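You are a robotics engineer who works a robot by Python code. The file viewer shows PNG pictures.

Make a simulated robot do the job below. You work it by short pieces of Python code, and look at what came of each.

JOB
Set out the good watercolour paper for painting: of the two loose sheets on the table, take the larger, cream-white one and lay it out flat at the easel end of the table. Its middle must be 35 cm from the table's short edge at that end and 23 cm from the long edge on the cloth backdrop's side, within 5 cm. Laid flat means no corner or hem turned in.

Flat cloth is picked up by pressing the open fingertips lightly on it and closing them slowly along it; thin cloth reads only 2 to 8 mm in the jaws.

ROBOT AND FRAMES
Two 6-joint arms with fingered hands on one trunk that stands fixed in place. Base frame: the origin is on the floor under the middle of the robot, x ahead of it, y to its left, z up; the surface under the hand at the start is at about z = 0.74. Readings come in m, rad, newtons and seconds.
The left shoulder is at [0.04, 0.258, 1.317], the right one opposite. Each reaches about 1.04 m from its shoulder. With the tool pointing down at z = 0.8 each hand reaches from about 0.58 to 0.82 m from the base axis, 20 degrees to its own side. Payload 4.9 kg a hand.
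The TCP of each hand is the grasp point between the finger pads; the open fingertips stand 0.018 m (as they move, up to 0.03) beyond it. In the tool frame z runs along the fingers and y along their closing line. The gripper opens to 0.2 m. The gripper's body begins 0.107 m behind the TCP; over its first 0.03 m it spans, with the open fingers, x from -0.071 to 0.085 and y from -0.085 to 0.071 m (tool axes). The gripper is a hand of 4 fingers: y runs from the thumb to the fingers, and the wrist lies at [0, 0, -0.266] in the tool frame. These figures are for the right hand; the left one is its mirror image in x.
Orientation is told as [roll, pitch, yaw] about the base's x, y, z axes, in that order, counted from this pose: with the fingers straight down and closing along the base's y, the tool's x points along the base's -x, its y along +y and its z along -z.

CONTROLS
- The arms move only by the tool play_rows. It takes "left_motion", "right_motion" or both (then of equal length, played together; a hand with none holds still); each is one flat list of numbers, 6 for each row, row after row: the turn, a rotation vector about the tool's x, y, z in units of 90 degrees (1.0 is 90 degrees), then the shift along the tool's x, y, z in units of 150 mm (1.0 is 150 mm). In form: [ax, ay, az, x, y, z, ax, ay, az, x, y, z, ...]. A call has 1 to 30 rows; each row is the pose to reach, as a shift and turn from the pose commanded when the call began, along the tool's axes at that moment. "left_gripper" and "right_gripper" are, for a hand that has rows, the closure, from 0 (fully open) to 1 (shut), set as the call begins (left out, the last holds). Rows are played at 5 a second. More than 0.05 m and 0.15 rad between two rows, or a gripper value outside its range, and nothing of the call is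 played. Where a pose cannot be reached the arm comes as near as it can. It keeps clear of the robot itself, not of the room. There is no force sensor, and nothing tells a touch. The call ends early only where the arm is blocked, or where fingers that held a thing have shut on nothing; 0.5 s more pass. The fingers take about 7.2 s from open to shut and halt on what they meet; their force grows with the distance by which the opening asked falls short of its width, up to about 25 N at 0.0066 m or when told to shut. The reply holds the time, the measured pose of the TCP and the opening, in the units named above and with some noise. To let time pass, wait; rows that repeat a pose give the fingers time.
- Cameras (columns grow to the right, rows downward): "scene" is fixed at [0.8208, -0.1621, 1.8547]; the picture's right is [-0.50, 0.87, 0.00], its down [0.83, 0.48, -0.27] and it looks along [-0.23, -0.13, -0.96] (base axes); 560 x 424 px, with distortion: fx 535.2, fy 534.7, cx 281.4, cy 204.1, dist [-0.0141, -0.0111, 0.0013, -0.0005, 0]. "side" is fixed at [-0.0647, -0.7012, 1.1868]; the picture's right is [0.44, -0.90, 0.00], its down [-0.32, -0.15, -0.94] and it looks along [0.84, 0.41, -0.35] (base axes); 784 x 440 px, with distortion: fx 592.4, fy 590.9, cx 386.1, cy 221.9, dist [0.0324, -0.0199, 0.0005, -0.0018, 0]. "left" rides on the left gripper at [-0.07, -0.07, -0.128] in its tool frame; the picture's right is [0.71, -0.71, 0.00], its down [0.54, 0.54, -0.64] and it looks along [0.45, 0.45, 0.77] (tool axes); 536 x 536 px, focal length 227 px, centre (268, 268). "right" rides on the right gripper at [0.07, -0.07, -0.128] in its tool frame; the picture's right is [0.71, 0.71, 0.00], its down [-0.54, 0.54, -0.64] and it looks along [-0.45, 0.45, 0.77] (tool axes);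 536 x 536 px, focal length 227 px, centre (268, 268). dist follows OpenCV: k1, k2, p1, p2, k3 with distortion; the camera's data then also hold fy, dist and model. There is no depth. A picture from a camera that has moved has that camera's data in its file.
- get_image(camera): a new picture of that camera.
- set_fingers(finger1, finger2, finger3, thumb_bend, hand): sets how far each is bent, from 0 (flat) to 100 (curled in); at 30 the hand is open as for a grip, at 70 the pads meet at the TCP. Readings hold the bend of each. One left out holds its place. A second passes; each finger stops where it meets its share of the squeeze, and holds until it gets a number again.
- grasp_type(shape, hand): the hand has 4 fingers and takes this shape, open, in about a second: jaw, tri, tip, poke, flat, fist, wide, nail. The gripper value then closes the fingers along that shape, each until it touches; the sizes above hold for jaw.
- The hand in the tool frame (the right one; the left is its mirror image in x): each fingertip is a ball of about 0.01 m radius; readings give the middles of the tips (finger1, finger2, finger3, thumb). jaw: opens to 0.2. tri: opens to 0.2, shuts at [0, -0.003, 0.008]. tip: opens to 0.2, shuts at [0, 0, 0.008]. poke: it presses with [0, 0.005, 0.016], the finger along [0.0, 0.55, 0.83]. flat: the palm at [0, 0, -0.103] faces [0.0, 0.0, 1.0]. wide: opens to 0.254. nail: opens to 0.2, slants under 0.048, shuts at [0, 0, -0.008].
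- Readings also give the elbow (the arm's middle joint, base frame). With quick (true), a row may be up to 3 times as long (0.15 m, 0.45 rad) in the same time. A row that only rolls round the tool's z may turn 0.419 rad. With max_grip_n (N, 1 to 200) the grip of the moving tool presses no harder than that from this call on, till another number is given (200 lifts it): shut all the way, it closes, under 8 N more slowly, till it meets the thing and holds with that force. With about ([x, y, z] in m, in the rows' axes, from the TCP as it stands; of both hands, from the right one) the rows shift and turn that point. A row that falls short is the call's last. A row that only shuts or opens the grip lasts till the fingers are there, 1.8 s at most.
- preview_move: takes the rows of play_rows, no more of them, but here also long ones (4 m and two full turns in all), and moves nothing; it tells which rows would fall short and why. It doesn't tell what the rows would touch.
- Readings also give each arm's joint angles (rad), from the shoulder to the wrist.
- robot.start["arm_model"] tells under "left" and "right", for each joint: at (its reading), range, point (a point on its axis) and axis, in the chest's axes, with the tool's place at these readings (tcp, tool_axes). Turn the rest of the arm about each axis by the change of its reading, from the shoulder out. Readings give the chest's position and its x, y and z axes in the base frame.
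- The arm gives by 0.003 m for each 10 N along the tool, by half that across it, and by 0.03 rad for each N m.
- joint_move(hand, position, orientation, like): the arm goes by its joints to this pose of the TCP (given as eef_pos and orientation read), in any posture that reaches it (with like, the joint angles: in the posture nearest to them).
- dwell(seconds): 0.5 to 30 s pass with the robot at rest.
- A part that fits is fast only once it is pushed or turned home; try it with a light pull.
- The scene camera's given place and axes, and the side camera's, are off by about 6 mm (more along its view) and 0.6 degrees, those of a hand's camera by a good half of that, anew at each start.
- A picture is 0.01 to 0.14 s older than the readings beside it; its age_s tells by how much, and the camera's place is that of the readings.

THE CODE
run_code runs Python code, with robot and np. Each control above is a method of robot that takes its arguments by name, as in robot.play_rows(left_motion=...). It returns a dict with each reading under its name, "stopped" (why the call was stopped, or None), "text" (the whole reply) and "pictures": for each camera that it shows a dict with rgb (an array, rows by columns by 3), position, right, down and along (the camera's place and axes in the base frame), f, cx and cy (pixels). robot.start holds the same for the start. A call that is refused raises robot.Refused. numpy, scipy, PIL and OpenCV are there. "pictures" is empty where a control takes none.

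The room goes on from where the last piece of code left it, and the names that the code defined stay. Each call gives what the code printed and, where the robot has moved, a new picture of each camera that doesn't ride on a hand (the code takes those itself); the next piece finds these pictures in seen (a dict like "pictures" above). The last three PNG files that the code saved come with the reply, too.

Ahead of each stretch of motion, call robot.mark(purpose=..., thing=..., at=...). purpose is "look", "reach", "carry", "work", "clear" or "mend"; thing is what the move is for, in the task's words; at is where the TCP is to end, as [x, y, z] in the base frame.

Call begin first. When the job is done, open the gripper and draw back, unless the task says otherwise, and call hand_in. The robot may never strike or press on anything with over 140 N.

Request:
begin()

```text
The code runs in /workdir/runs/start0.
time_s: 0.0
left_eef_pos: [0.7356, 0.2579, 0.8932]
left_orientation: [0.001, -0.001, 0.001]
left_finger_gap: 0.2001
left_shape: jaw
left_bend: [30.0, 30.0, 30.0, 30.0]
left_fingertips: [[-0.11, 0.0002, 0.0079], [-0.0007, 0.1108, 0.0076], [0.1105, 0.0002, 0.0077], [-0.0002, -0.1102, 0.0082]]
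left_joint angles: [0.85, 0.0, 0.0, 0.963, 0.829, -2.283, 2.4]
left_elbow: [0.3414, 0.2586, 1.0969]
right_eef_pos: [0.4859, -0.5548, 1.0266]
right_orientation: [0.0, 0.001, -0.482]
right_finger_gap: 0.2
right_shape: jaw
right_bend: [30.0, 30.0, 30.0, 30.0]
right_fingertips: [[0.1087, 0.0001, 0.0075], [-0.0003, 0.1084, 0.0077], [-0.109, -0.0002, 0.0086], [0.0001, -0.1102, 0.0081]]
right_joint angles: [-0.344, 1.976, 0.0, 1.782, -1.628, 1.36, 1.881]
right_elbow: [0.1207, -0.6031, 1.4441]
chest position: [-0.0005, 0.0007, 1.3167]
chest axes: [[1.0, 0.0, 0.0], [0.0, 1.0, 0.0], [0.0, 0.0, 1.0]]
at 0 s; pictures: scene, side
```

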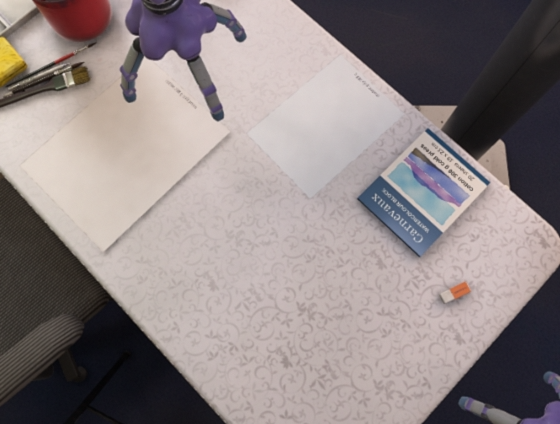

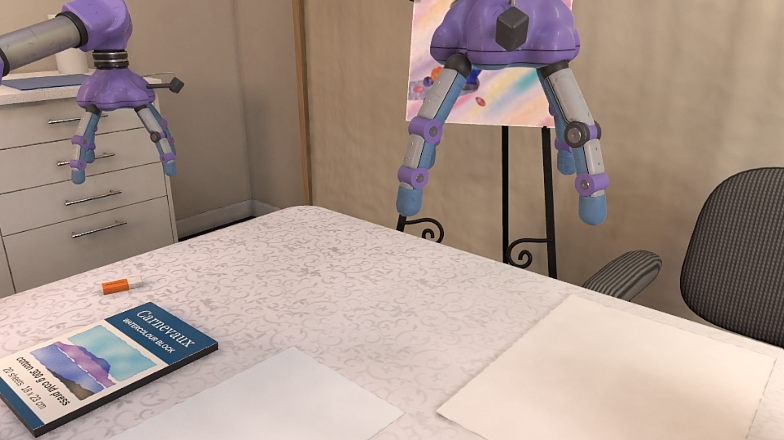

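```python
from PIL import Image
import cv2
print(robot.start.keys())
print(robot.start['arm_model'])
P={}
for c in ['scene','side','left','right']:
    r=robot.get_image(camera=c)
    p=r['pictures'][c]; P[c]=p
    print(c,{k:v for k,v in p.items() if k!='rgb'})
for c in ['scene','left','right']:
    im=Image.fromarray(P[c]['rgb']); im=im.resize((im.width*2,im.height*2),Image.LANCZOS); im.save(f'{c}0.png')
```

```text
dict_keys(['stopped', 'text', 'time_s', 'left_eef_pos', 'left_orientation', 'left_finger_gap', 'left_shape', 'left_bend', 'left_fingertips', 'left_joint angles', 'left_elbow', 'right_eef_pos', 'right_orientation', 'right_finger_gap', 'right_shape', 'right_bend', 'right_fingertips', 'right_joint angles', 'right_elbow', 'chest position', 'chest axes', 'pictures', 'arm_model'])
{'left': {'at': [0.85067, 0.0, 0.0, 0.9629, 0.82973, -2.28341, 2.40053], 'range': [[-1.15192, 2.96706], [-0.40143, 2.56563], [0.0, 0.0], [0.03491, 2.51327], [-2.86234, 2.86234], [-2.86234, 2.86234], [-3.00197, 3.00197]], 'point': [[0.04, 0.1817, 0.0], [0.04, 0.2581, 0.0], [0.1242, 0.2581, -0.0738], [0.3421, 0.2581, -0.2215], [0.4736, 0.2581, -0.2227], [0.7362, 0.2581, -0.1577], [0.7362, 0.2581, -0.2127]], 'axis': [[0.0, -1.0, 0.0], [0.6595, 0.0, 0.7517], [0.0, 0.0, 0.0], [0.0, -1.0, 0.0], [-0.9707, 0.0, -0.2403], [-0.639, -0.5846, 0.4999], [-0.0003, -0.0002, 1.0]], 'slides': [False, False, False, False, False, False, False], 'tcp': [0.7363, 0.2582, -0.4234], 'tool_axes': [[-1.0, 0.0001, -0.0003], [0.0001, 1.0, 0.0002], [0.0003, 0.0002, -1.0]]}, 'right': {'at': [-0.34348, 1.97589, 0.0, 1.78146, -1.62909, 1.35996, 1.88164], 'range': [[-1.15192, 2.96706], [-0.40143, 2.56563], [0.0, 0.0], [0.03491, 2.51327], [-2.86234, 2.86234], [-2.86234, 2.86234], [-3.00197, 3.00197]], 'point': [[0.04, -0.1817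, 0.0], [0.04, -0.2581, 0.0], [0.0549, -0.361, 0.0415], [0.1204, -0.6011, 0.1275], [0.2448, -0.606, 0.0852], [0.4864, -0.554, -0.0249], [0.4864, -0.554, -0.0799]], 'axis': [[0.0, -1.0, 0.0], [-0.9416, 0.0, 0.3368], [0.0, 0.0, 0.0], [0.3095, 0.3942, 0.8654], [0.893, 0.1922, -0.407], [0.1486, 0.8532, -0.5001], [0.0001, 0.0001, -1.0]], 'slides': [False, False, False, False, False, False, False], 'tcp': [0.4864, -0.554, -0.2906], 'tool_axes': [[-0.8855, 0.4646, -0.0001], [0.4646, 0.8855, 0.0002], [0.0001, 0.0001, -1.0]]}}
scene {'position': array([ 0.8208, -0.1621,  1.8547]), 'right': array([-0.4987,  0.8668,  0.    ]), 'down': array([ 0.8349,  0.4804, -0.2686]), 'along': array([-0.2328, -0.1339, -0.9633]), 'f': 535.2, 'cx': 281.4, 'cy': 204.1, 'fy': 534.7, 'dist': array([-0.0141, -0.0111,  0.0013, -0.0005,  0.    ]), 'model': 'radial', 'age_s': 0.041}
side {'position': array([-0.0647, -0.7012,  1.1868]), 'right': array([ 0.4364, -0.8997,  0.    ]), 'down': array([-0.317 , -0.1538, -0.9359]), 'along': array([ 0.8421,  0.4084, -0.3523]), 'f': 592.4, 'cx': 386.1, 'cy': 221.9, 'fy': 590.9, 'dist': array([ 0.0324, -0.0199,  0.0005, -0.0018,  0.    ]), 'model': 'radial', 'age_s': 0.048}
left {'position': array([0.8055, 0.1862, 1.0233]), 'right': array([-7.070e-01, -7.072e-01, -5.000e-04]), 'down': array([-0.5419,  0.5414,  0.6428]), 'along': array([-0.4544,  0.4547, -0.7661]), 'f': 226.8, 'cx': 268.0, 'cy': 268.0, 'age_s': 0.031}
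right {'position': array([ 0.3917, -0.583 ,  1.1539]), 'right': array([-0.2974,  0.9548,  0.    ]), 'down': array([0.7313, 0.2278, 0.6429]), 'along': array([ 0.6138,  0.1912, -0.7659]), 'f': 226.8, 'cx': 268.0, 'cy': 268.0, 'age_s': 0.028}
at 0 s; pictures: scene0.png, left0.png, right0.png
```

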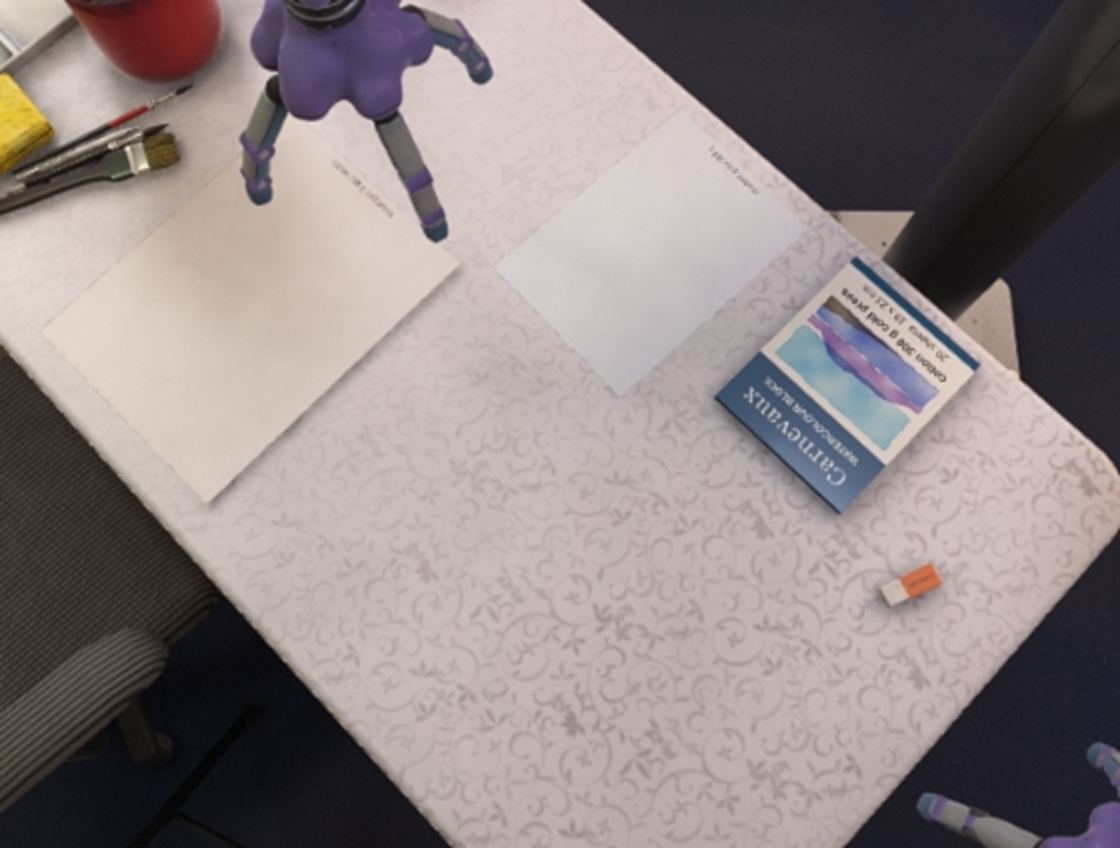

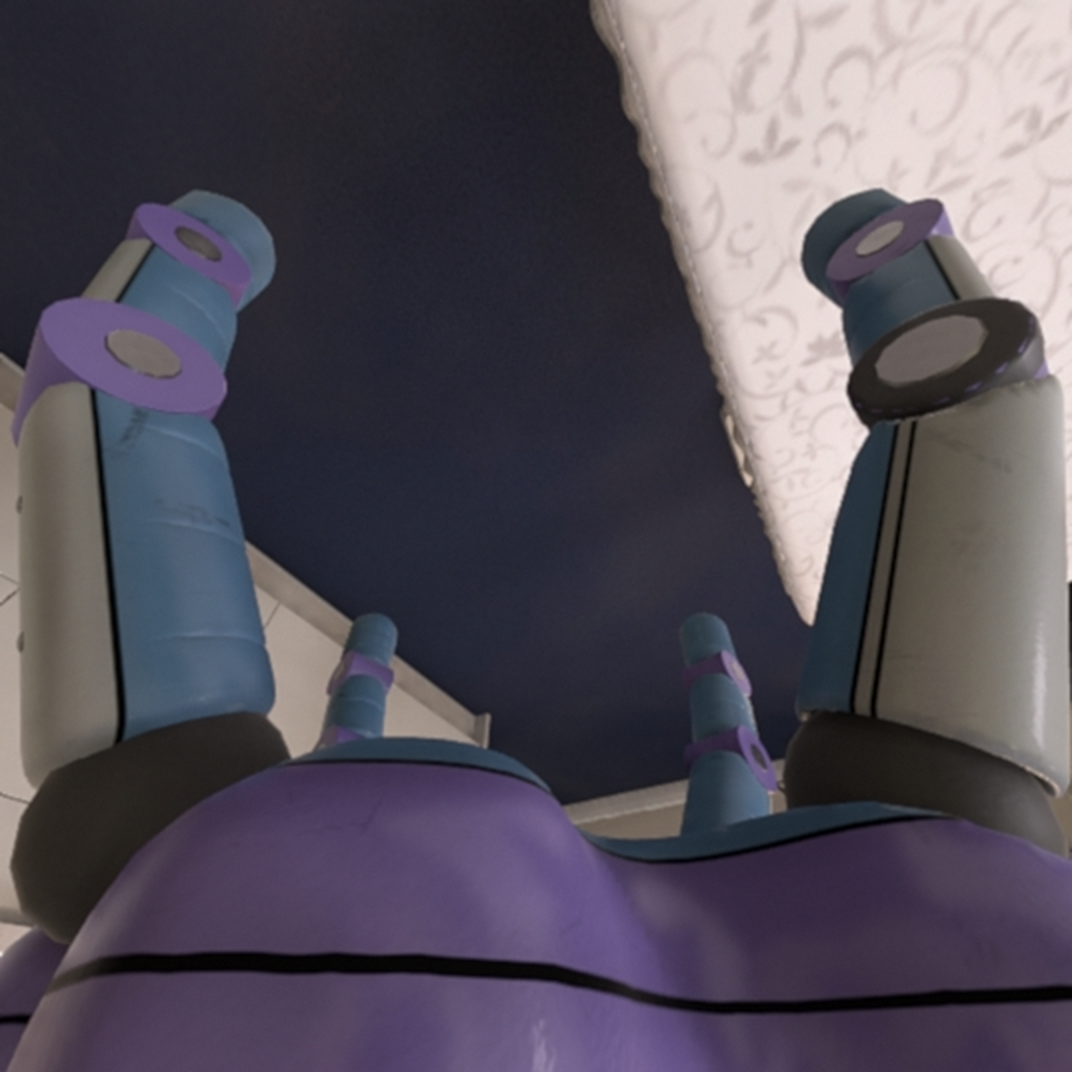

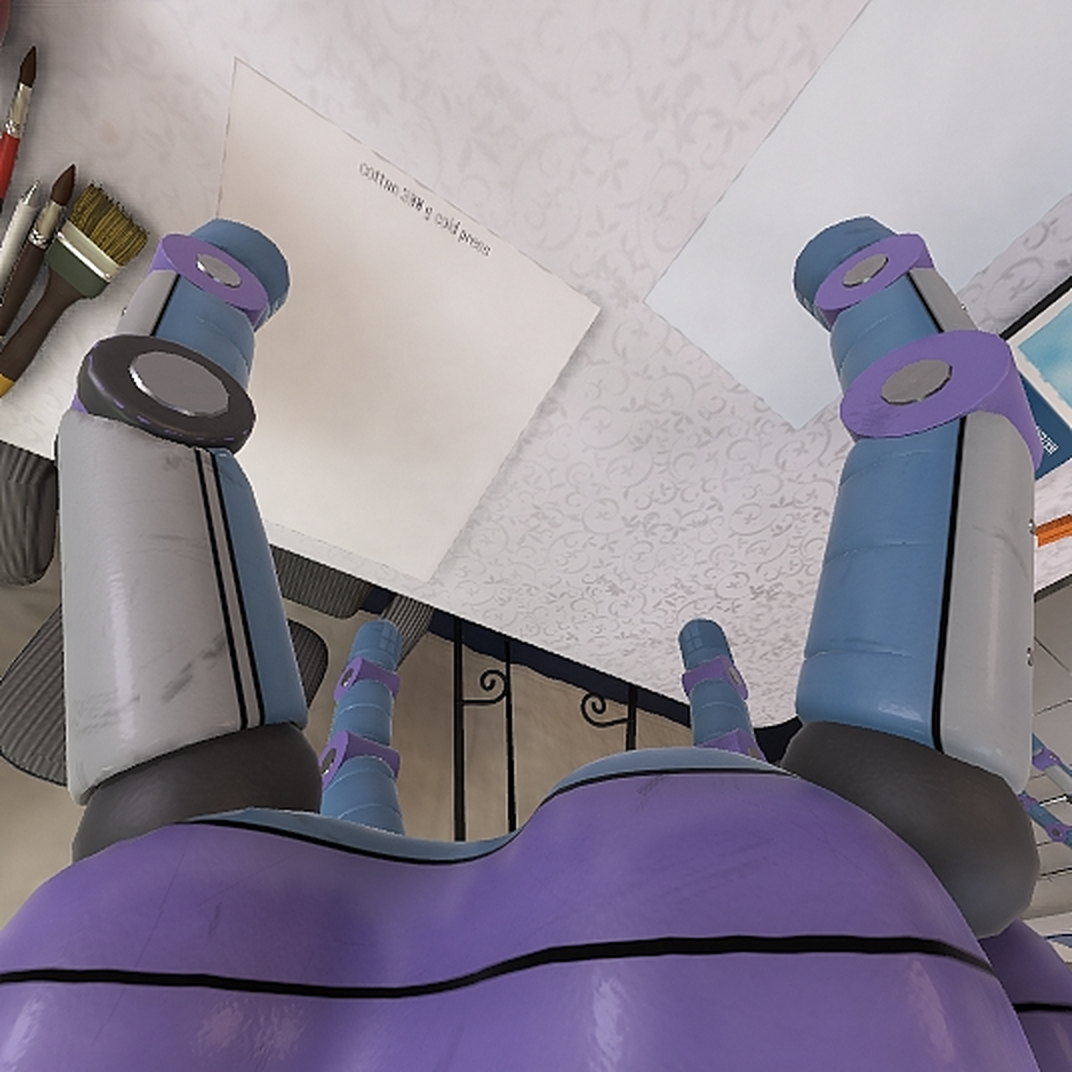

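```python
def ray(p,uv):
    K=np.array([[p['f'],0,p['cx']],[0,p.get('fy',p['f']),p['cy']],[0,0,1.]])
    d=np.array(p.get('dist',np.zeros(5)),float)
    xy=cv2.undistortPoints(np.array([[uv]],float),K,d)[0,0]
    v=xy[0]*np.array(p['right'])+xy[1]*np.array(p['down'])+np.array(p['along'])
    return np.array(p['position']),v/np.linalg.norm(v)
def onz(p,uv,z=0.74):
    o,v=ray(p,uv); return o+v*(z-o[2])/v[2]
def proj(p,X):
    X=np.atleast_2d(X)-np.array(p['position'])
    c=np.stack([X@p['right'],X@p['down'],X@p['along']],1)
    x=c[:,0]/c[:,2]; y=c[:,1]/c[:,2]
    k1,k2,p1,p2,k3=np.array(p.get('dist',np.zeros(5)),float)
    r2=x*x+y*y; rad=1+k1*r2+k2*r2**2+k3*r2**3
    xd=x*rad+2*p1*x*y+p2*(r2+2*x*x); yd=y*rad+p1*(r2+2*y*y)+2*p2*x*y
    uv=np.stack([p['f']*xd+p['cx'],p.get('fy',p['f'])*yd+p['cy']],1)
    uv[(c[:,2]<=0)|(r2>(1.2 if 'dist' in p else 99))]=-1000
    return uv
def tri(obs):
    A=np.zeros((3,3));b=np.zeros(3);R=[]
    for p,uv in obs:
        o,v=ray(p,uv);M=np.eye(3)-np.outer(v,v);A+=M;b+=M@o;R.append((o,M))
    X=np.linalg.solve(A,b)
    return X,[round(float(np.linalg.norm(M@(X-o))),4) for o,M in R]
def top(p,z=0.74,xr=(0.1,1.2),yr=(-1.0,0.4),s=800,grid=True):
    # picture: up=+x, left=+y
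    H=int((xr[1]-xr[0])*s);W=int((yr[1]-yr[0])*s)
    rr,cc=np.mgrid[0:H,0:W]
    X=np.stack([xr[1]-rr.ravel()/s,yr[1]-cc.ravel()/s,np.full(H*W,z)],1)
    uv=proj(p,X).astype(np.float32)
    im=cv2.remap(p['rgb'],uv[:,0].reshape(H,W),uv[:,1].reshape(H,W),cv2.INTER_CUBIC)
    im=np.ascontiguousarray(im)
    if grid:
        for x in np.arange(np.ceil(xr[0]*10)/10,xr[1],0.1):
            for y in np.arange(np.ceil(yr[0]*10)/10,yr[1],0.1):
                cv2.drawMarker(im,(int(round((yr[1]-y)*s)),int(round((xr[1]-x)*s))),(0,160,0),cv2.MARKER_CROSS,7,1)
            cv2.putText(im,f'{x:.1f}',(2,int((xr[1]-x)*s)),0,0.45,(255,0,0),1)
        for y in np.arange(np.ceil(yr[0]*10)/10,yr[1],0.1):
            cv2.putText(im,f'{y:.1f}',(int((yr[1]-y)*s)-12,12),0,0.45,(255,0,0),1)
    return im
S,D,Rr=P['scene'],P['side'],P['right']
h=lambda u,v:((u+.5)/2-.5,(v+.5)/2-.5)
print(tri([(S,h(459,264)),(D,(437,412)),(Rr,h(601,307))]))
print(tri([(S,h(207,502)),(D,(571,294)),(Rr,h(428,583))]))
print(tri([(S,h(497,265)),(D,(405,413)),(Rr,h(643,302))]))
print(tri([(S,h(620,397)),(D,(291,346)),(Rr,h(797,430))]))
for uv in [(459,264),(207,502),(42,331)]: print(onz(S,h(*uv)))
for uv in [(601,307),(428,583),(235,57)]: print(onz(Rr,h(*uv)))
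for c in ['scene','side','right']:
    Image.fromarray(top(P[c])).save(f'top_{c}.png')
```

```text
(array([ 0.4662081 , -0.50471272,  0.74157762]), [0.0032, 0.004, 0.0023])
(array([ 0.82990126, -0.59296066,  0.7450562 ]), [0.0032, 0.0046, 0.0043])
(array([ 0.44941508, -0.47057757,  0.74076539]), [0.0081, 0.0052, 0.0047])
(array([ 0.51223711, -0.27293589,  0.73911168]), [0.004, 0.0029, 0.0021])
[ 0.46332539 -0.50299264  0.74      ]
[ 0.82778872 -0.59234837  0.74      ]
[ 0.76147693 -0.86230476  0.74      ]
[ 0.46813506 -0.50269419  0.74      ]
[ 0.84102482 -0.59117949  0.74      ]
[ 0.40270107 -0.77892369  0.74      ]
at 0 s; pictures: top_scene.png, top_side.png, top_right.png
```

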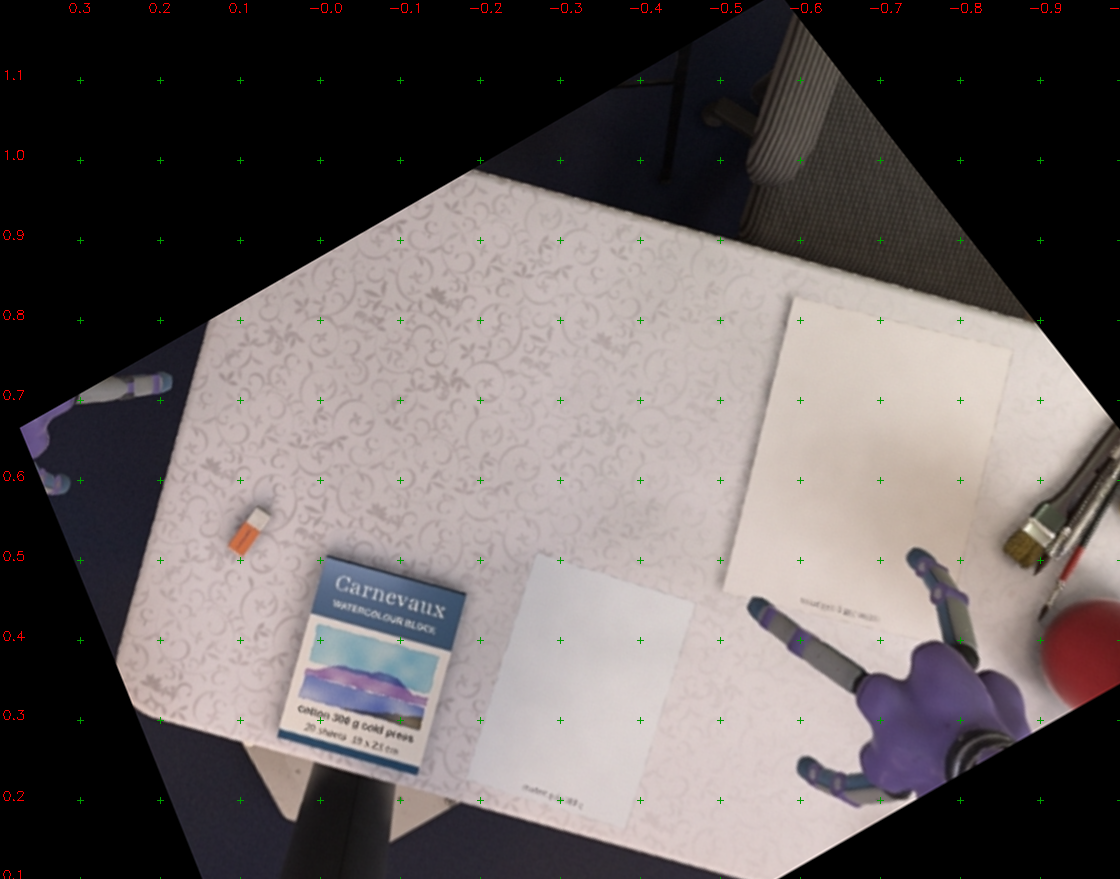

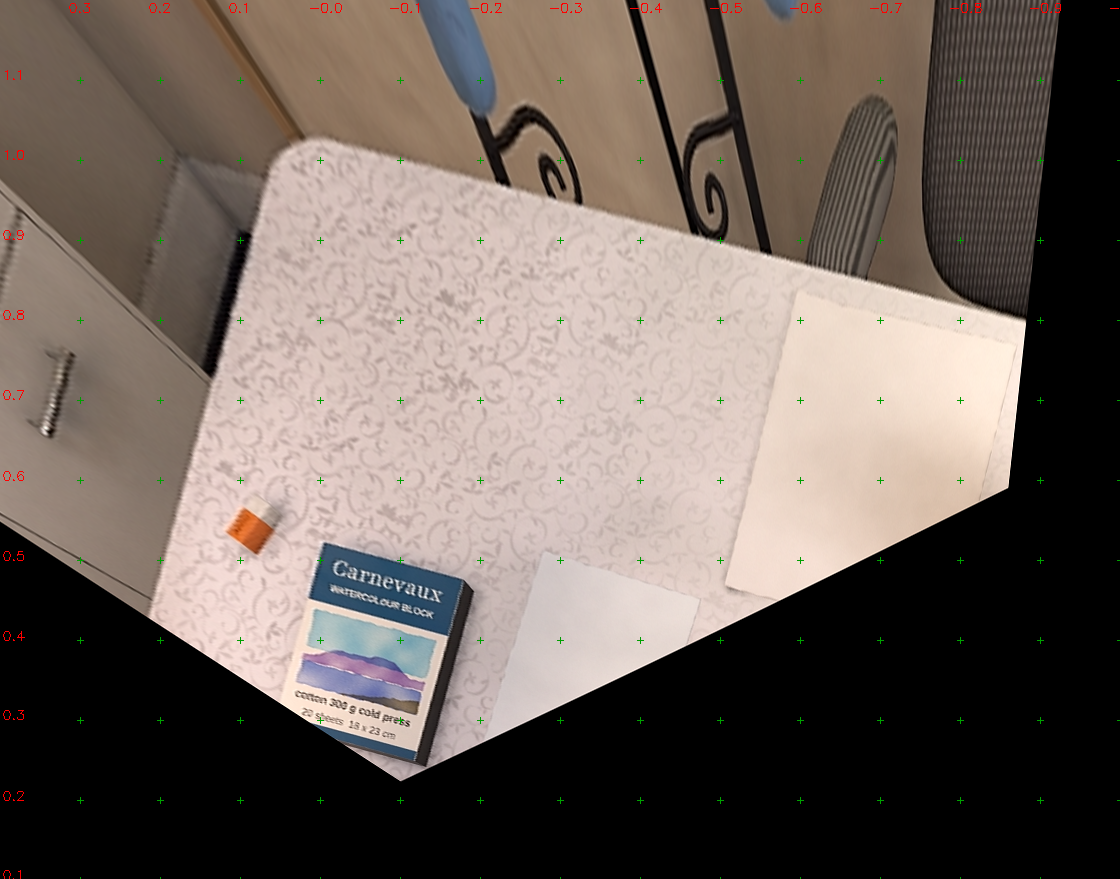

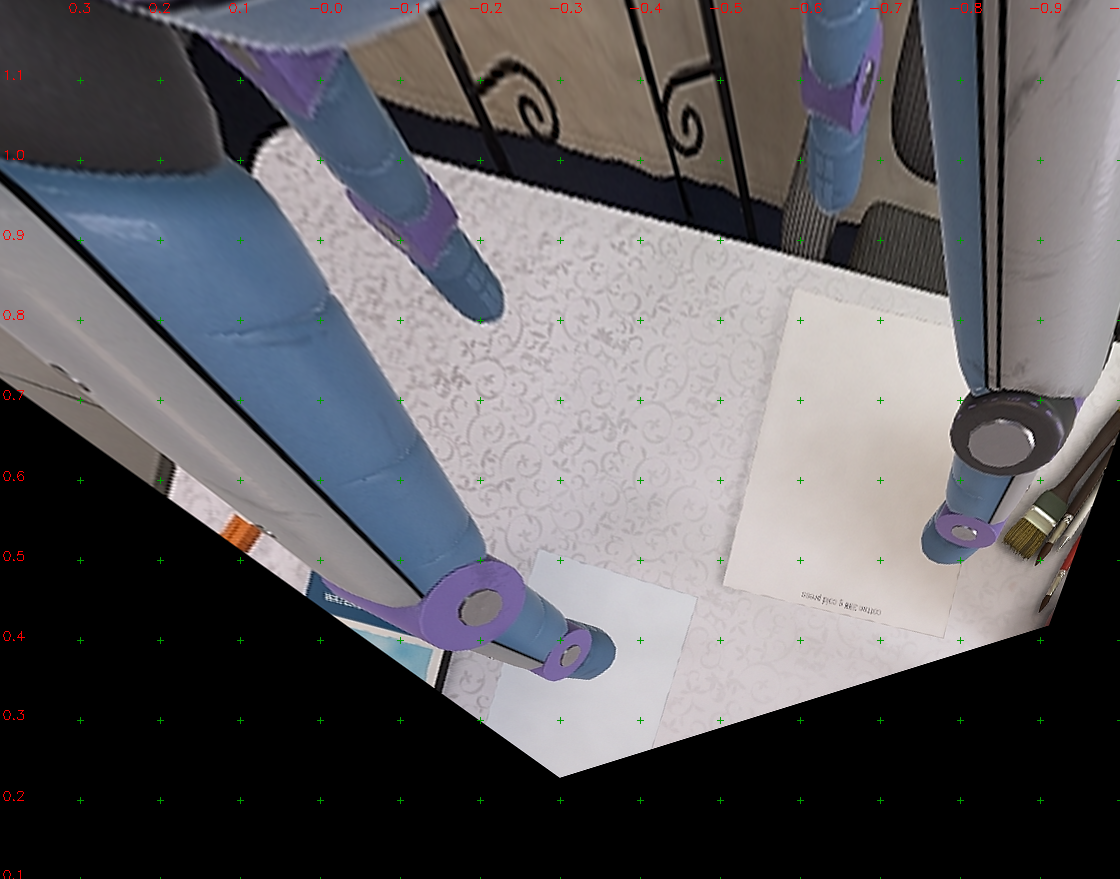

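```python
from scipy.spatial.transform import Rotation as Rot
def avgpic(c,n=6):
    ims=[];rs=[]
    for i in range(n):
        r=robot.get_image(camera=c);ims.append(r['pictures'][c]);rs.append(r)
    p=dict(ims[0]);p['rgb']=np.mean([q['rgb'] for q in ims],0).round().astype(np.uint8)
    for k in ['position','right','down','along']: p[k]=np.mean([q[k] for q in ims],0)
    return p,rs
S,rs=avgpic('scene');D,_=avgpic('side');Rr,_=avgpic('right');L,_=avgpic('left')
print(rs[0]['text'])
if 'right_eef_pos' in rs[0]:
    a=np.array([r['right_eef_pos'] for r in rs]);print(a.mean(0),a.std(0))
def crop(p,box,k):
    return Image.fromarray(p['rgb']).crop(box).resize(((box[2]-box[0])*k,(box[3]-box[1])*k),Image.BICUBIC)
crop(D,(380,260,784,440),3).save('a.png')
Image.fromarray(top(L,xr=(0.2,1.0),yr=(-0.2,0.5))).save('b.png')
far=[onz(S,h(*uv)) for uv in [(3,349),(215,586),(454,846)]]
lef=[onz(S,h(*uv)) for uv in [(850,846),(1118,535)]]
near=[onz(S,h(*uv)) for uv in [(582,1),(1090,440)]]
print(far,lef,near)
d=far[2]-far[0];print(np.degrees(np.arctan2(d[0],d[1])));d=lef[0]-lef[1];print(np.degrees(np.arctan2(-d[1],d[0])))
th=np.radians(15.1);U=np.array([np.cos(th),-np.sin(th),0]);V=np.array([np.sin(th),np.cos(th),0]);Z=np.array([0,0,1.])
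uvv=lambda X:np.round([X@U,X@V],4)
print('far',[uvv(x) for x in far],'left',[uvv(x) for x in lef],'near',[uvv(x) for x in near])
print('side far',[uvv(onz(D,q)) for q in [(400,230),(560,279),(780,347)]],'left',[uvv(onz(D,q)) for q in [(2,298),(177,243)]])
print('leftcam',[uvv(onz(L,h(*q))) for q in [(650,150),(715,350),(775,550)]])
print('sheet',[uvv(onz(S,h(*q),0.742)) for q in [(459,264),(207,502),(42,331)]],[uvv(onz(Rr,h(*q),0.742)) for q in [(601,307),(428,583),(235,57)]])
print('student',[uvv(onz(S,h(*q),0.741)) for q in [(497,265),(620,397)]])
```

```text
taken
[array([ 0.79989008, -0.88705995,  0.74      ]), array([ 0.89613676, -0.53438413,  0.74      ]), array([ 0.98693549, -0.18891204,  0.74      ])] [array([0.79523973, 0.14534521, 0.74      ]), array([0.37961912, 0.25751583, 0.74      ])] [array([ 0.09395393, -0.55395032,  0.74      ]), array([0.29841898, 0.19217806, 0.74      ])]
14.998258060172892
15.103543544888526
far [array([ 1.0034, -0.6481]), array([ 1.0044, -0.2825]), array([1.0021, 0.0747])] left [array([0.7299, 0.3475]), array([0.2994, 0.3475])] near [array([ 0.235 , -0.5103]), array([0.2381, 0.2633])]
side far [array([0.9993, 0.0315]), array([ 1.0019, -0.3202]), array([ 1.0029, -0.6393])] left [array([0.3606, 0.3182]), array([0.6615, 0.315 ])]
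leftcam [array([0.7042, 0.3419]), array([0.5972, 0.3408]), array([0.4111, 0.3426])]
sheet [array([ 0.5788, -0.3642]), array([ 0.9533, -0.3555]), array([ 0.9596, -0.6329])] [array([ 0.5827, -0.3639]), array([ 0.9639, -0.3522]), array([ 0.5914, -0.6462])]
student [array([ 0.5493, -0.3335]), array([ 0.5624, -0.1281])]
at 0 s; pictures: a.png, b.png
```

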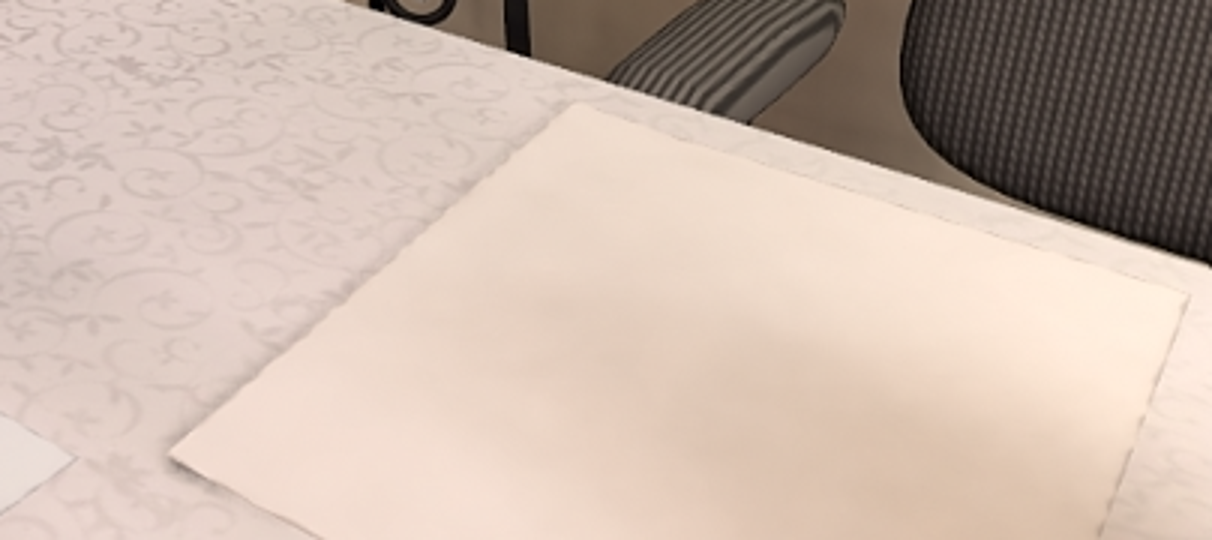

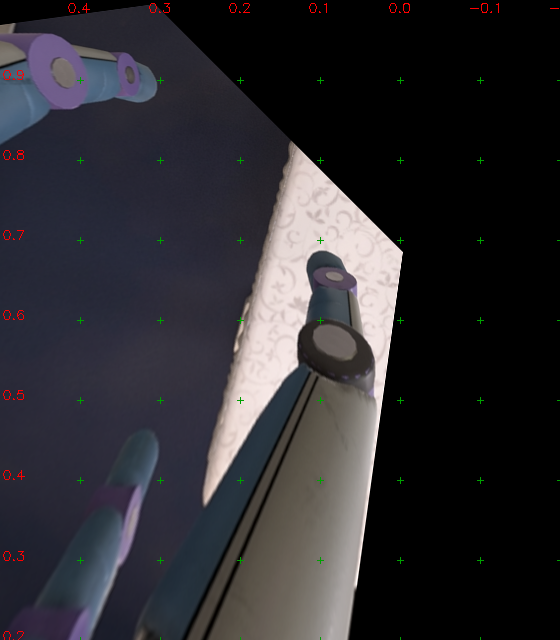

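```python
R_down=np.diag([-1.,1,-1])
def Ry(yaw): return Rot.from_euler('z',yaw).as_matrix()@R_down
cmd={'p':np.array([0.4864,-0.554,1.0264]),'R':Ry(np.arctan2(-0.4646,0.8855))}
def rows(poses):
    out=[]
    for p,R in poses:
        out+=list(Rot.from_matrix(cmd['R'].T@R).as_rotvec()/(np.pi/2))+list(cmd['R'].T@(p-cmd['p'])/0.15)
    return [float(x) for x in out]
W=lambda u,v,z:u*U+v*V+z*Z
for yaw in [-58.6,31.4,-13.6]:
  for u in [0.73,0.76]:
    R=Ry(np.radians(yaw))
    ps=[(W(u,-0.471,0.8),R)]+[(W(u,v,0.76),R) for v in np.linspace(-0.471,0.015,12)]+[(W(u,0.015,0.9),R)]
    r=robot.preview_move(right_motion=rows(ps));print(yaw,u,r['text'])
am=robot.start['arm_model']['right']
def fk(q):
    R=np.eye(3);t=np.zeros(3);pts=[]
    for i in range(7):
        a=np.array(am['axis'][i]);c=np.array(am['point'][i]);pts.append(R@c+t+[0,0,1.317])
        if np.linalg.norm(a)==0: continue
        Q=Rot.from_rotvec(a/np.linalg.norm(a)*(q[i]-am['at'][i])).as_matrix()
        t=R@(c-Q@c)+t;R=R@Q
    return R@am['tcp']+t+[0,0,1.317],R@np.array(am['tool_axes']).T,pts
from scipy.optimize import least_squares
def ik(p,R,q0):
    def f(q):
        a,b,_=fk(q);return np.r_[a-p,0.3*Rot.from_matrix(b@R.T).as_rotvec(),1e-4*(q-q0)]
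    s=least_squares(f,q0);return s.x,np.linalg.norm(s.fun)
for yaw in [-58.6,31.4]:
    q=np.array(am['at']);R=Ry(np.radians(yaw))
    for t in np.linspace(0,1,6):
        q,e=ik(cmd['p']*(1-t)+t*W(0.74,-0.471,0.76),Ry(-0.483*(1-t)+t*np.radians(yaw)),q);print(q.round(2),round(e,4),fk(q)[2][3].round(2))
    for v in np.linspace(-0.471,0.015,6):
        q,e=ik(W(0.74,v,0.76),R,q);print(q.round(2),round(e,4),fk(q)[2][3].round(2))
    print()
```

```text
-58.6 0.73 right hand would fall short: row 1, 2, 3, 4, 5, 6, 7, 8, 9, 10, 11, 12, 13, 14 (row 1: joint 1 at its end (1 is at the shoulder); short by 0.055 m and 0.105 rad; another posture of the arm reaches the last pose)
right fingertips at the last pose, as now bent (base frame): [[0.652, -0.083, 0.892], [0.802, -0.119, 0.892], [0.766, -0.269, 0.892], [0.615, -0.233, 0.892]]
-58.6 0.76 right hand would fall short: row 1, 2, 3, 4, 5, 6, 7, 8, 9, 10, 11, 12, 13, 14 (row 1: joint 1 at its end (1 is at the shoulder); short by 0.076 m and 0.14 rad; another posture of the arm reaches the last pose)
right fingertips at the last pose, as now bent (base frame): [[0.681, -0.09, 0.892], [0.831, -0.127, 0.892], [0.794, -0.277, 0.892], [0.644, -0.241, 0.892]]
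31.4 0.73 right hand would fall short: row 1, 2, 3, 4, 5, 6, 7, 8, 9, 10, 11, 12, 13, 14 (row 1: joint 1 at its end (1 is at the shoulder); short by 0.055 m and 0.209 rad; another posture of the arm reaches the last pose)
right fingertips at the last pose, as now bent (base frame): [[0.616, -0.232, 0.892], [0.652, -0.083, 0.892], [0.802, -0.119, 0.892], [0.766, -0.27, 0.892]]
31.4 0.76 right hand would fall short: row 1, 2, 3, 4, 5, 6, 7, 8, 9, 10, 11, 12, 13, 14 (row 1: joint 1 at its end (1 is at the shoulder); short by 0.075 m and 0.262 rad; another posture of the arm reaches the last pose)
right fingertips at the last pose, as now bent (base frame): [[0.645, -0.24, 0.892], [0.681, -0.09, 0.892], [0.831, -0.127, 0.892], [0.795, -0.277, 0.892]]
-13.6 0.73 right hand would fall short: row 1, 2, 3, 4, 5, 6, 7, 8, 9, 10, 11, 12, 13, 14 (row 1: joint 1 at its end (1 is at the shoulder); short by 0.055 m and 0.052 rad; another posture of the arm reaches the last pose)
right fingertips at the last pose, as now bent (base frame): [[0.603, -0.15, 0.892], [0.734, -0.07, 0.892], [0.815, -0.201, 0.892], [0.683, -0.283, 0.892]]
-13.6 0.76 right hand would fall short: row 1, 2, 3, 4, 5, 6, 7, 8, 9, 10, 11, 12, 13, 14 (row 1: joint 1 at its end (1 is at the shoulder); short by 0.076 m and 0.052 rad; another posture of the arm reaches the last pose)
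right fingertips at the last pose, as now bent (base frame): [[0.632, -0.158, 0.892], [0.763, -0.078, 0.892], [0.844, -0.209, 0.892], [0.712, -0.29, 0.892]]
[-0.34  1.98  0.    1.78 -1.63  1.36  1.88] 0.0 [ 0.12 -0.6   1.44]
[-0.59  2.13  0.    1.66 -1.37  1.1   1.96] 0.0 [ 0.18 -0.58  1.46]
[-0.82  2.25  0.    1.51 -1.09  0.91  1.97] 0.0 [ 0.23 -0.55  1.45]
[-1.06  2.36  0.    1.33 -0.78  0.82  1.91] 0.0 [ 0.29 -0.52  1.42]
[-1.29  2.45  0.    1.11 -0.49  0.81  1.82] 0.0 [ 0.32 -0.5   1.36]
[-1.56  2.52  0.    0.8  -0.25  0.9   1.74] 0.0 [ 0.34 -0.47  1.29]
[-1.56  2.52  0.    0.8  -0.25  0.9   1.74] 0.0 [ 0.34 -0.47  1.29]
[-1.47  2.65  0.    0.98 -0.28  0.78  1.95] 0.0 [ 0.37 -0.44  1.32]
[-1.45  2.8   0.    1.06 -0.26  0.73  2.12] 0.0 [ 0.39 -0.38  1.33]
[-1.46  2.96  0.    1.05 -0.23  0.74  2.25] 0.0 [ 0.41 -0.33  1.33]
[-1.5   3.12  0.    0.95 -0.21  0.8   2.36] 0.0 [ 0.41 -0.27  1.31]
[-1.59  3.26  0.    0.74 -0.25  0.94  2.46] 0.0 [ 0.41 -0.21  1.28]

[-0.34  1.98  0.    1.78 -1.63  1.36  1.88] 0.0 [ 0.12 -0.6   1.44]
[-0.59  2.13  0.    1.66 -1.37  1.1   1.65] 0.0001 [ 0.18 -0.58  1.46]
[-0.82  2.25  0.    1.51 -1.09  0.91  1.34] 0.0001 [ 0.23 -0.55  1.45]
[-1.06  2.36  0.    1.33 -0.78  0.82  0.96] 0.0001 [ 0.29 -0.52  1.42]
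[-1.29  2.45  0.    1.11 -0.49  0.81  0.56] 0.0001 [ 0.32 -0.5   1.36]
[-1.56  2.52  0.    0.8  -0.25  0.9   0.17] 0.0001 [ 0.34 -0.47  1.29]
[-1.56  2.52  0.    0.8  -0.25  0.9   0.17] 0.0 [ 0.34 -0.47  1.29]
[-1.47  2.65  0.    0.98 -0.28  0.78  0.38] 0.0 [ 0.37 -0.44  1.32]
[-1.45  2.8   0.    1.06 -0.26  0.73  0.55] 0.0 [ 0.39 -0.38  1.33]
[-1.46  2.96  0.    1.05 -0.23  0.74  0.68] 0.0 [ 0.41 -0.33  1.33]
[-1.5   3.12  0.    0.95 -0.21  0.8   0.79] 0.0 [ 0.41 -0.27  1.31]
[-1.59  3.26  0.    0.74 -0.25  0.94  0.89] 0.0 [ 0.41 -0.21  1.28]
at 0 s; pictures: scene, side
```

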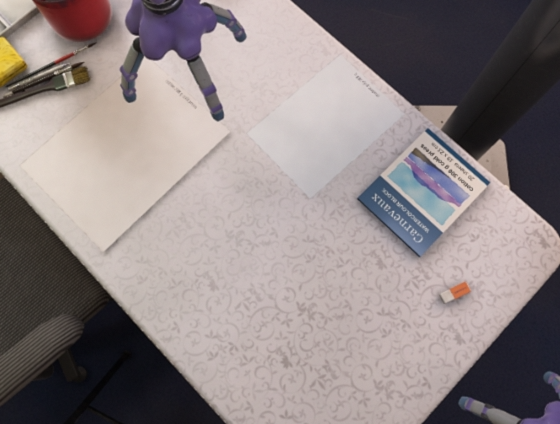

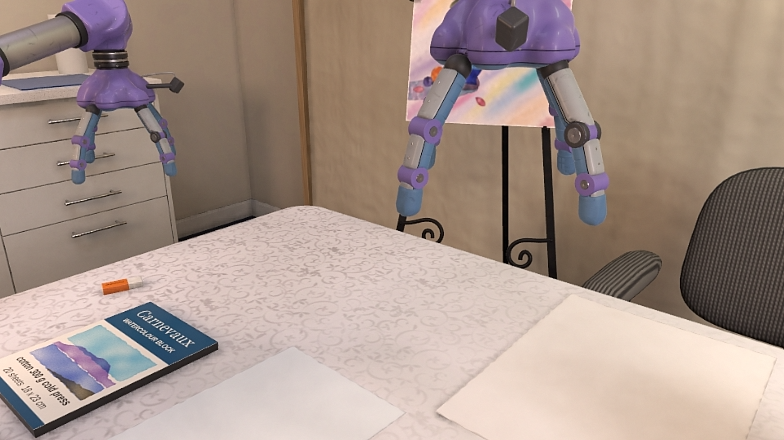

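```python
rng=np.random.default_rng(0)
lo=np.array([r[0] for r in am['range']]);hi=np.array([r[1] for r in am['range']])
idx=[0,1,3,4,5,6]
def marg(q): return min((q-lo)[idx].min(),(hi-q)[idx].min())
q00=np.array(am['at'])
SOL={}
for yaw in [-58.6,31.4,-148.6,121.4]:
    R=Ry(np.radians(yaw));sols=[]
    for k in range(60):
        q,e=ik(W(0.745,-0.471,0.83),R,rng.uniform(lo,hi))
        q=(q+np.pi)%(2*np.pi)-np.pi
        if e<2e-3 and marg(q)>0 and not any(np.abs(q-s).max()<0.05 for s in sols): sols.append(q)
    SOL[yaw]=sols
    for s in sols:
        q=s.copy();ms=[];qs=[]
        for v in np.linspace(-0.471,0.015,10):
            q,e=ik(W(0.745,v,0.76),R,q);ms.append(marg(q) if e<1e-3 else -9);qs.append(q)
        path=np.array([fk(q00+(s-q00)*t)[0] for t in np.linspace(0,1,21)])
        tilt=max(np.degrees(np.arccos(-fk(q00+(s-q00)*t)[1][2,2].clip(-1,1))) for t in np.linspace(0,1,21))
        print(yaw,s.round(2),'->',qs[0].round(2),qs[-1].round(2),'margin',round(min(ms),2),'\n    path',path.min(0).round(2),path.max(0).round(2),round(tilt))
```

```text
-58.6 [ 0.59  0.67  0.    0.95  1.22 -2.02 -0.24] -> [ 0.62  0.61 -0.    0.77  1.05 -1.8  -0.41] [ 0.8  -0.11 -0.    0.7   0.49 -1.82  0.11] margin 0.29 
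    path [ 0.49 -0.95  0.83] [ 0.73 -0.53  1.28] 94
31.4 [ 0.59  0.67  0.    0.95  1.22 -2.02 -1.81] -> [ 0.62  0.61 -0.    0.77  1.05 -1.8  -1.98] [ 0.8  -0.11 -0.    0.7   0.49 -1.82 -1.46] margin 0.29 
    path [ 0.49 -0.95  0.83] [ 0.73 -0.53  1.28] 94
-148.6 [ 0.59  0.67  0.    0.95  1.22 -2.02  1.33] -> [ 0.62  0.61 -0.    0.77  1.05 -1.8   1.16] [ 0.8  -0.11  0.    0.7   0.5  -1.82  1.68] margin 0.29 
    path [ 0.49 -0.95  0.83] [ 0.73 -0.53  1.28] 94
121.4 [ 0.59  0.67  0.    0.95  1.22 -2.02  2.9 ] -> [ 0.62  0.61 -0.    0.77  1.05 -1.8   2.73] [ 0.8  -0.11  0.    0.7   0.49 -1.82  3.25] margin -0.25 
    path [ 0.49 -0.95  0.83] [ 0.73 -0.53  1.28] 94
at 0 s; pictures: none, as the robot has not moved
```

```python
YAW=np.radians(-58.6);RG=Ry(YAW)
for z in [0.76,0.85,0.9,0.95,1.0,1.03]:
    q,e=ik(W(0.745,-0.471,z),RG,SOL[-58.6][0]);print(z,q.round(2),round(e,4),round(marg(q),2),fk(q)[2][3].round(2),fk(q)[2][4].round(2))
for z in [0.76,0.85,0.9,0.95,1.0]:
    q,e=ik(W(0.745,0.015,z),RG,SOL[-58.6][0]);print(z,q.round(2),round(e,4),round(marg(q),2),fk(q)[2][3].round(2),fk(q)[2][4].round(2))
```

```text
0.76 [ 0.62  0.61 -0.    0.77  1.05 -1.8  -0.41] 0.0 0.73 [ 0.24 -0.47  1.09] [ 0.35 -0.54  1.05]
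0.85 [ 0.59  0.68  0.    0.99  1.26 -2.09 -0.19] 0.0 0.78 [ 0.23 -0.49  1.1 ] [ 0.34 -0.56  1.08]
0.9 [ 0.62  0.72 -0.    1.07  1.38 -2.24 -0.08] 0.0 0.62 [ 0.23 -0.5   1.11] [ 0.35 -0.56  1.11]
0.95 [ 0.66  0.75  0.    1.12  1.51 -2.4   0.05] 0.0001 0.46 [ 0.23 -0.51  1.12] [ 0.35 -0.57  1.13]
1.0 [ 0.72  0.77  0.    1.15  1.65 -2.58  0.2 ] 0.0001 0.28 [ 0.24 -0.52  1.14] [ 0.36 -0.57  1.16]
1.03 [ 0.77  0.77  0.    1.16  1.76 -2.72  0.31] 0.0001 0.14 [ 0.25 -0.52  1.15] [ 0.36 -0.57  1.18]
0.76 [ 0.8  -0.11 -0.    0.7   0.49 -1.82  0.11] 0.0001 0.29 [ 0.33 -0.22  1.08] [ 0.45 -0.2   1.04]
0.85 [ 0.79 -0.12 -0.    0.94  0.67 -2.16  0.28] 0.0001 0.28 [ 0.33 -0.21  1.08] [ 0.46 -0.2   1.07]
0.9 [ 0.82 -0.13  0.    1.03  0.78 -2.34  0.39] 0.0001 0.27 [ 0.33 -0.21  1.09] [ 0.46 -0.2   1.09]
0.95 [ 0.86 -0.13  0.    1.08  0.92 -2.53  0.53] 0.0001 0.27 [ 0.34 -0.21  1.1 ] [ 0.47 -0.2   1.12]
1.0 [ 0.92 -0.14 -0.    1.11  1.11 -2.76  0.72] 0.0001 0.11 [ 0.35 -0.21  1.12] [ 0.48 -0.2   1.15]
at 0 s; pictures: none, as the robot has not moved
```

```python
U0,V0=0.75,-0.473
pA=W(U0,V0,0.96);qA,_=ik(pA,RG,SOL[-58.6][0]);qA[2]=0
robot.mark(purpose='reach',thing='larger cream-white sheet of watercolour paper',at=[float(x) for x in W(U0,V0,0.76)])
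try:
    r=robot.joint_move(hand='right',position=[float(x) for x in pA],orientation=[0,0,float(YAW)],like=[float(x) for x in qA])
    print(r['text']);cmd={'p':pA.copy(),'R':RG.copy()}
    R1,_=avgpic('right',4);crop(R1,(0,0,536,536),2).save('r1.png')
except robot.Refused as e: print('refused',e)
```

```text
time_s: 8.2
left_eef_pos: [0.7356, 0.2578, 0.8932]
left_orientation: [0.001, -0.001, 0.001]
left_finger_gap: 0.2002
left_shape: jaw
left_bend: [30.0, 30.0, 30.0, 30.0]
left_fingertips: [[-0.11, 0.0002, 0.0079], [-0.0007, 0.1108, 0.0076], [0.1105, 0.0002, 0.0077], [-0.0002, -0.1102, 0.0082]]
left_joint angles: [0.85, 0.0, 0.0, 0.963, 0.829, -2.283, 2.4]
left_elbow: [0.3414, 0.2586, 1.0969]
right_eef_pos: [0.5998, -0.6524, 0.9603]
right_orientation: [0.003, -0.001, -1.028]
right_finger_gap: 0.2
right_shape: jaw
right_bend: [30.0, 30.0, 30.0, 30.0]
right_fingertips: [[0.1087, 0.0001, 0.0075], [-0.0003, 0.1084, 0.0077], [-0.109, -0.0002, 0.0086], [0.0001, -0.1102, 0.0081]]
right_joint angles: [0.691, 0.745, 0.0, 1.105, 1.51, -2.423, 0.056]
right_elbow: [0.2404, -0.5104, 1.1282]
chest position: [-0.0006, 0.0007, 1.3167]
chest axes: [[1.0, 0.0, 0.0001], [0.0, 1.0, 0.0], [-0.0001, 0.0, 1.0]]
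at 8 s; pictures: scene, side, r1.png
```

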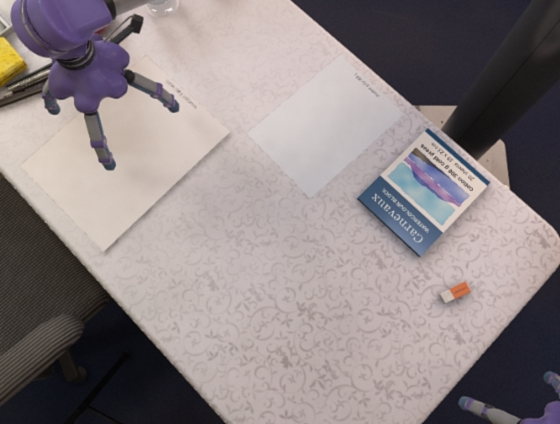

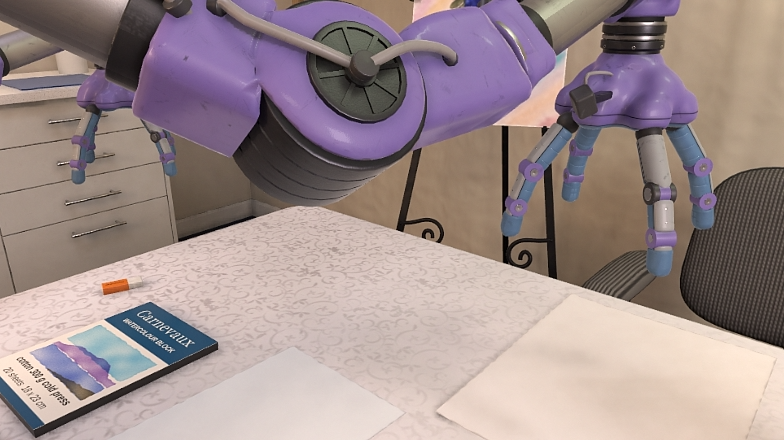

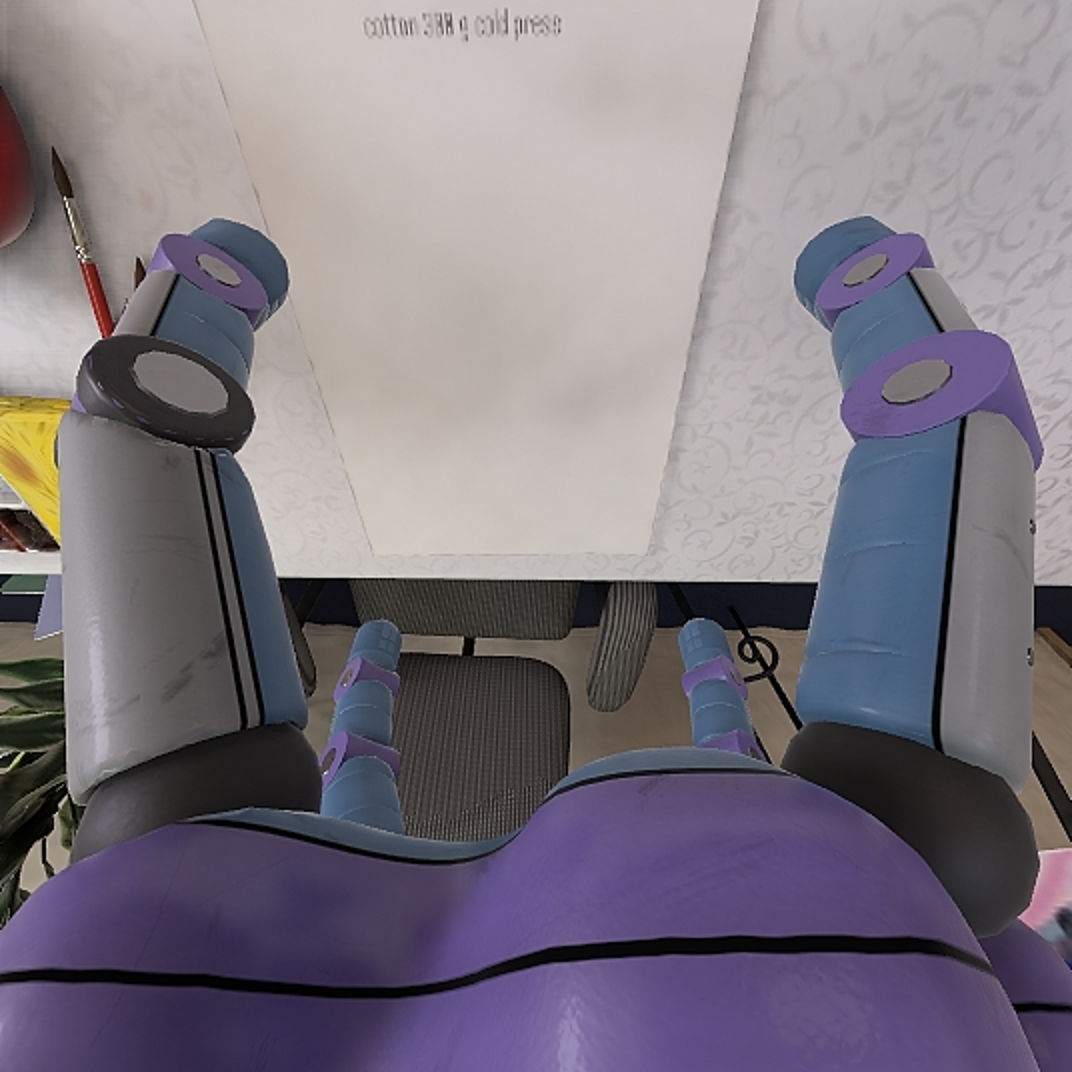

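```python
def ease(n): 
    t=np.arange(1,n+1)/n;return t*t*(3-2*t)
def show(r):
    print('t',r['time_s'],'stopped',r['stopped'],'\n pos',r['right_eef_pos'],'cmd',cmd['p'].round(4),'ori',r['right_orientation'],'\n bend',r['right_bend'],np.array(r['right_fingertips']).tolist(),'\n q',r['right_joint angles'])
def play(poses,**k):
    r=robot.play_rows(right_motion=rows(poses),**k)
    cmd['p']=poses[-1][0].copy();cmd['R']=poses[-1][1].copy();show(r);return r
def line(p,n): return [(cmd['p']+(p-cmd['p'])*s,cmd['R']) for s in ease(n)]
pv=robot.preview_move(right_motion=rows([(W(U0,v,0.76),RG) for v in np.linspace(V0,V0+0.49,12)]+[(W(U0-0.1,V0+0.4,0.9),RG)]));print(pv['text'])
if 'fall short' not in pv['text'] or 'no row' in pv['text']:
    r=play(line(W(U0,V0,0.768),9))
    R2,_=avgpic('right',4);crop(R2,(0,0,536,536),2).save('r2.png')
```

```text
right hand would fall short: row 13 (row 13: joint 5 at its end (1 is at the shoulder); short by 0.004 m and 0.0 rad; no clear posture reaches the last pose from here; it does with the tool turned by [0.262, -0.07, 0.0] rad about the base axes)
right fingertips at the last pose, as now bent (base frame): [[0.552, -0.147, 0.892], [0.702, -0.183, 0.892], [0.665, -0.333, 0.892], [0.515, -0.297, 0.892]]
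at 8 s; pictures: scene, side
```

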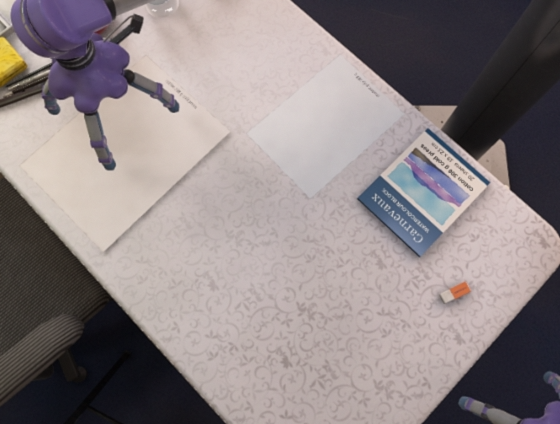

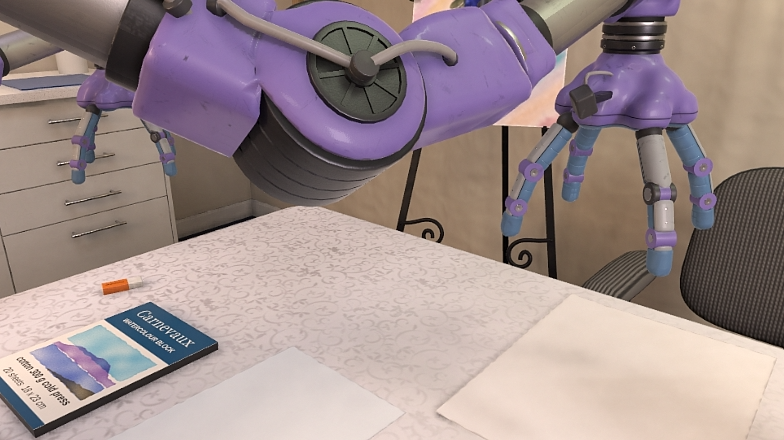

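```python
r=play(line(W(U0,V0,0.767),9))
R2,_=avgpic('right',4);crop(R2,(0,0,536,536),2).save('r2.png')
D2,_=avgpic('side',4);crop(D2,(430,250,784,440),3).save('d2.png')
```

```text
t 10.5 stopped None 
 pos [0.6008, -0.6516, 0.7669] cmd [ 0.6009 -0.652   0.767 ] ori [0.001, 0.002, -1.02] 
 bend [30.0, 30.0, 30.0, 30.0] [[0.1087, 0.0001, 0.0075], [-0.0003, 0.1084, 0.0077], [-0.109, -0.0002, 0.0086], [0.0001, -0.1102, 0.0081]] 
 q [0.646, 0.609, 0.0, 0.744, 1.044, -1.806, -0.421]
at 10 s; pictures: scene, side, r2.png, d2.png
```

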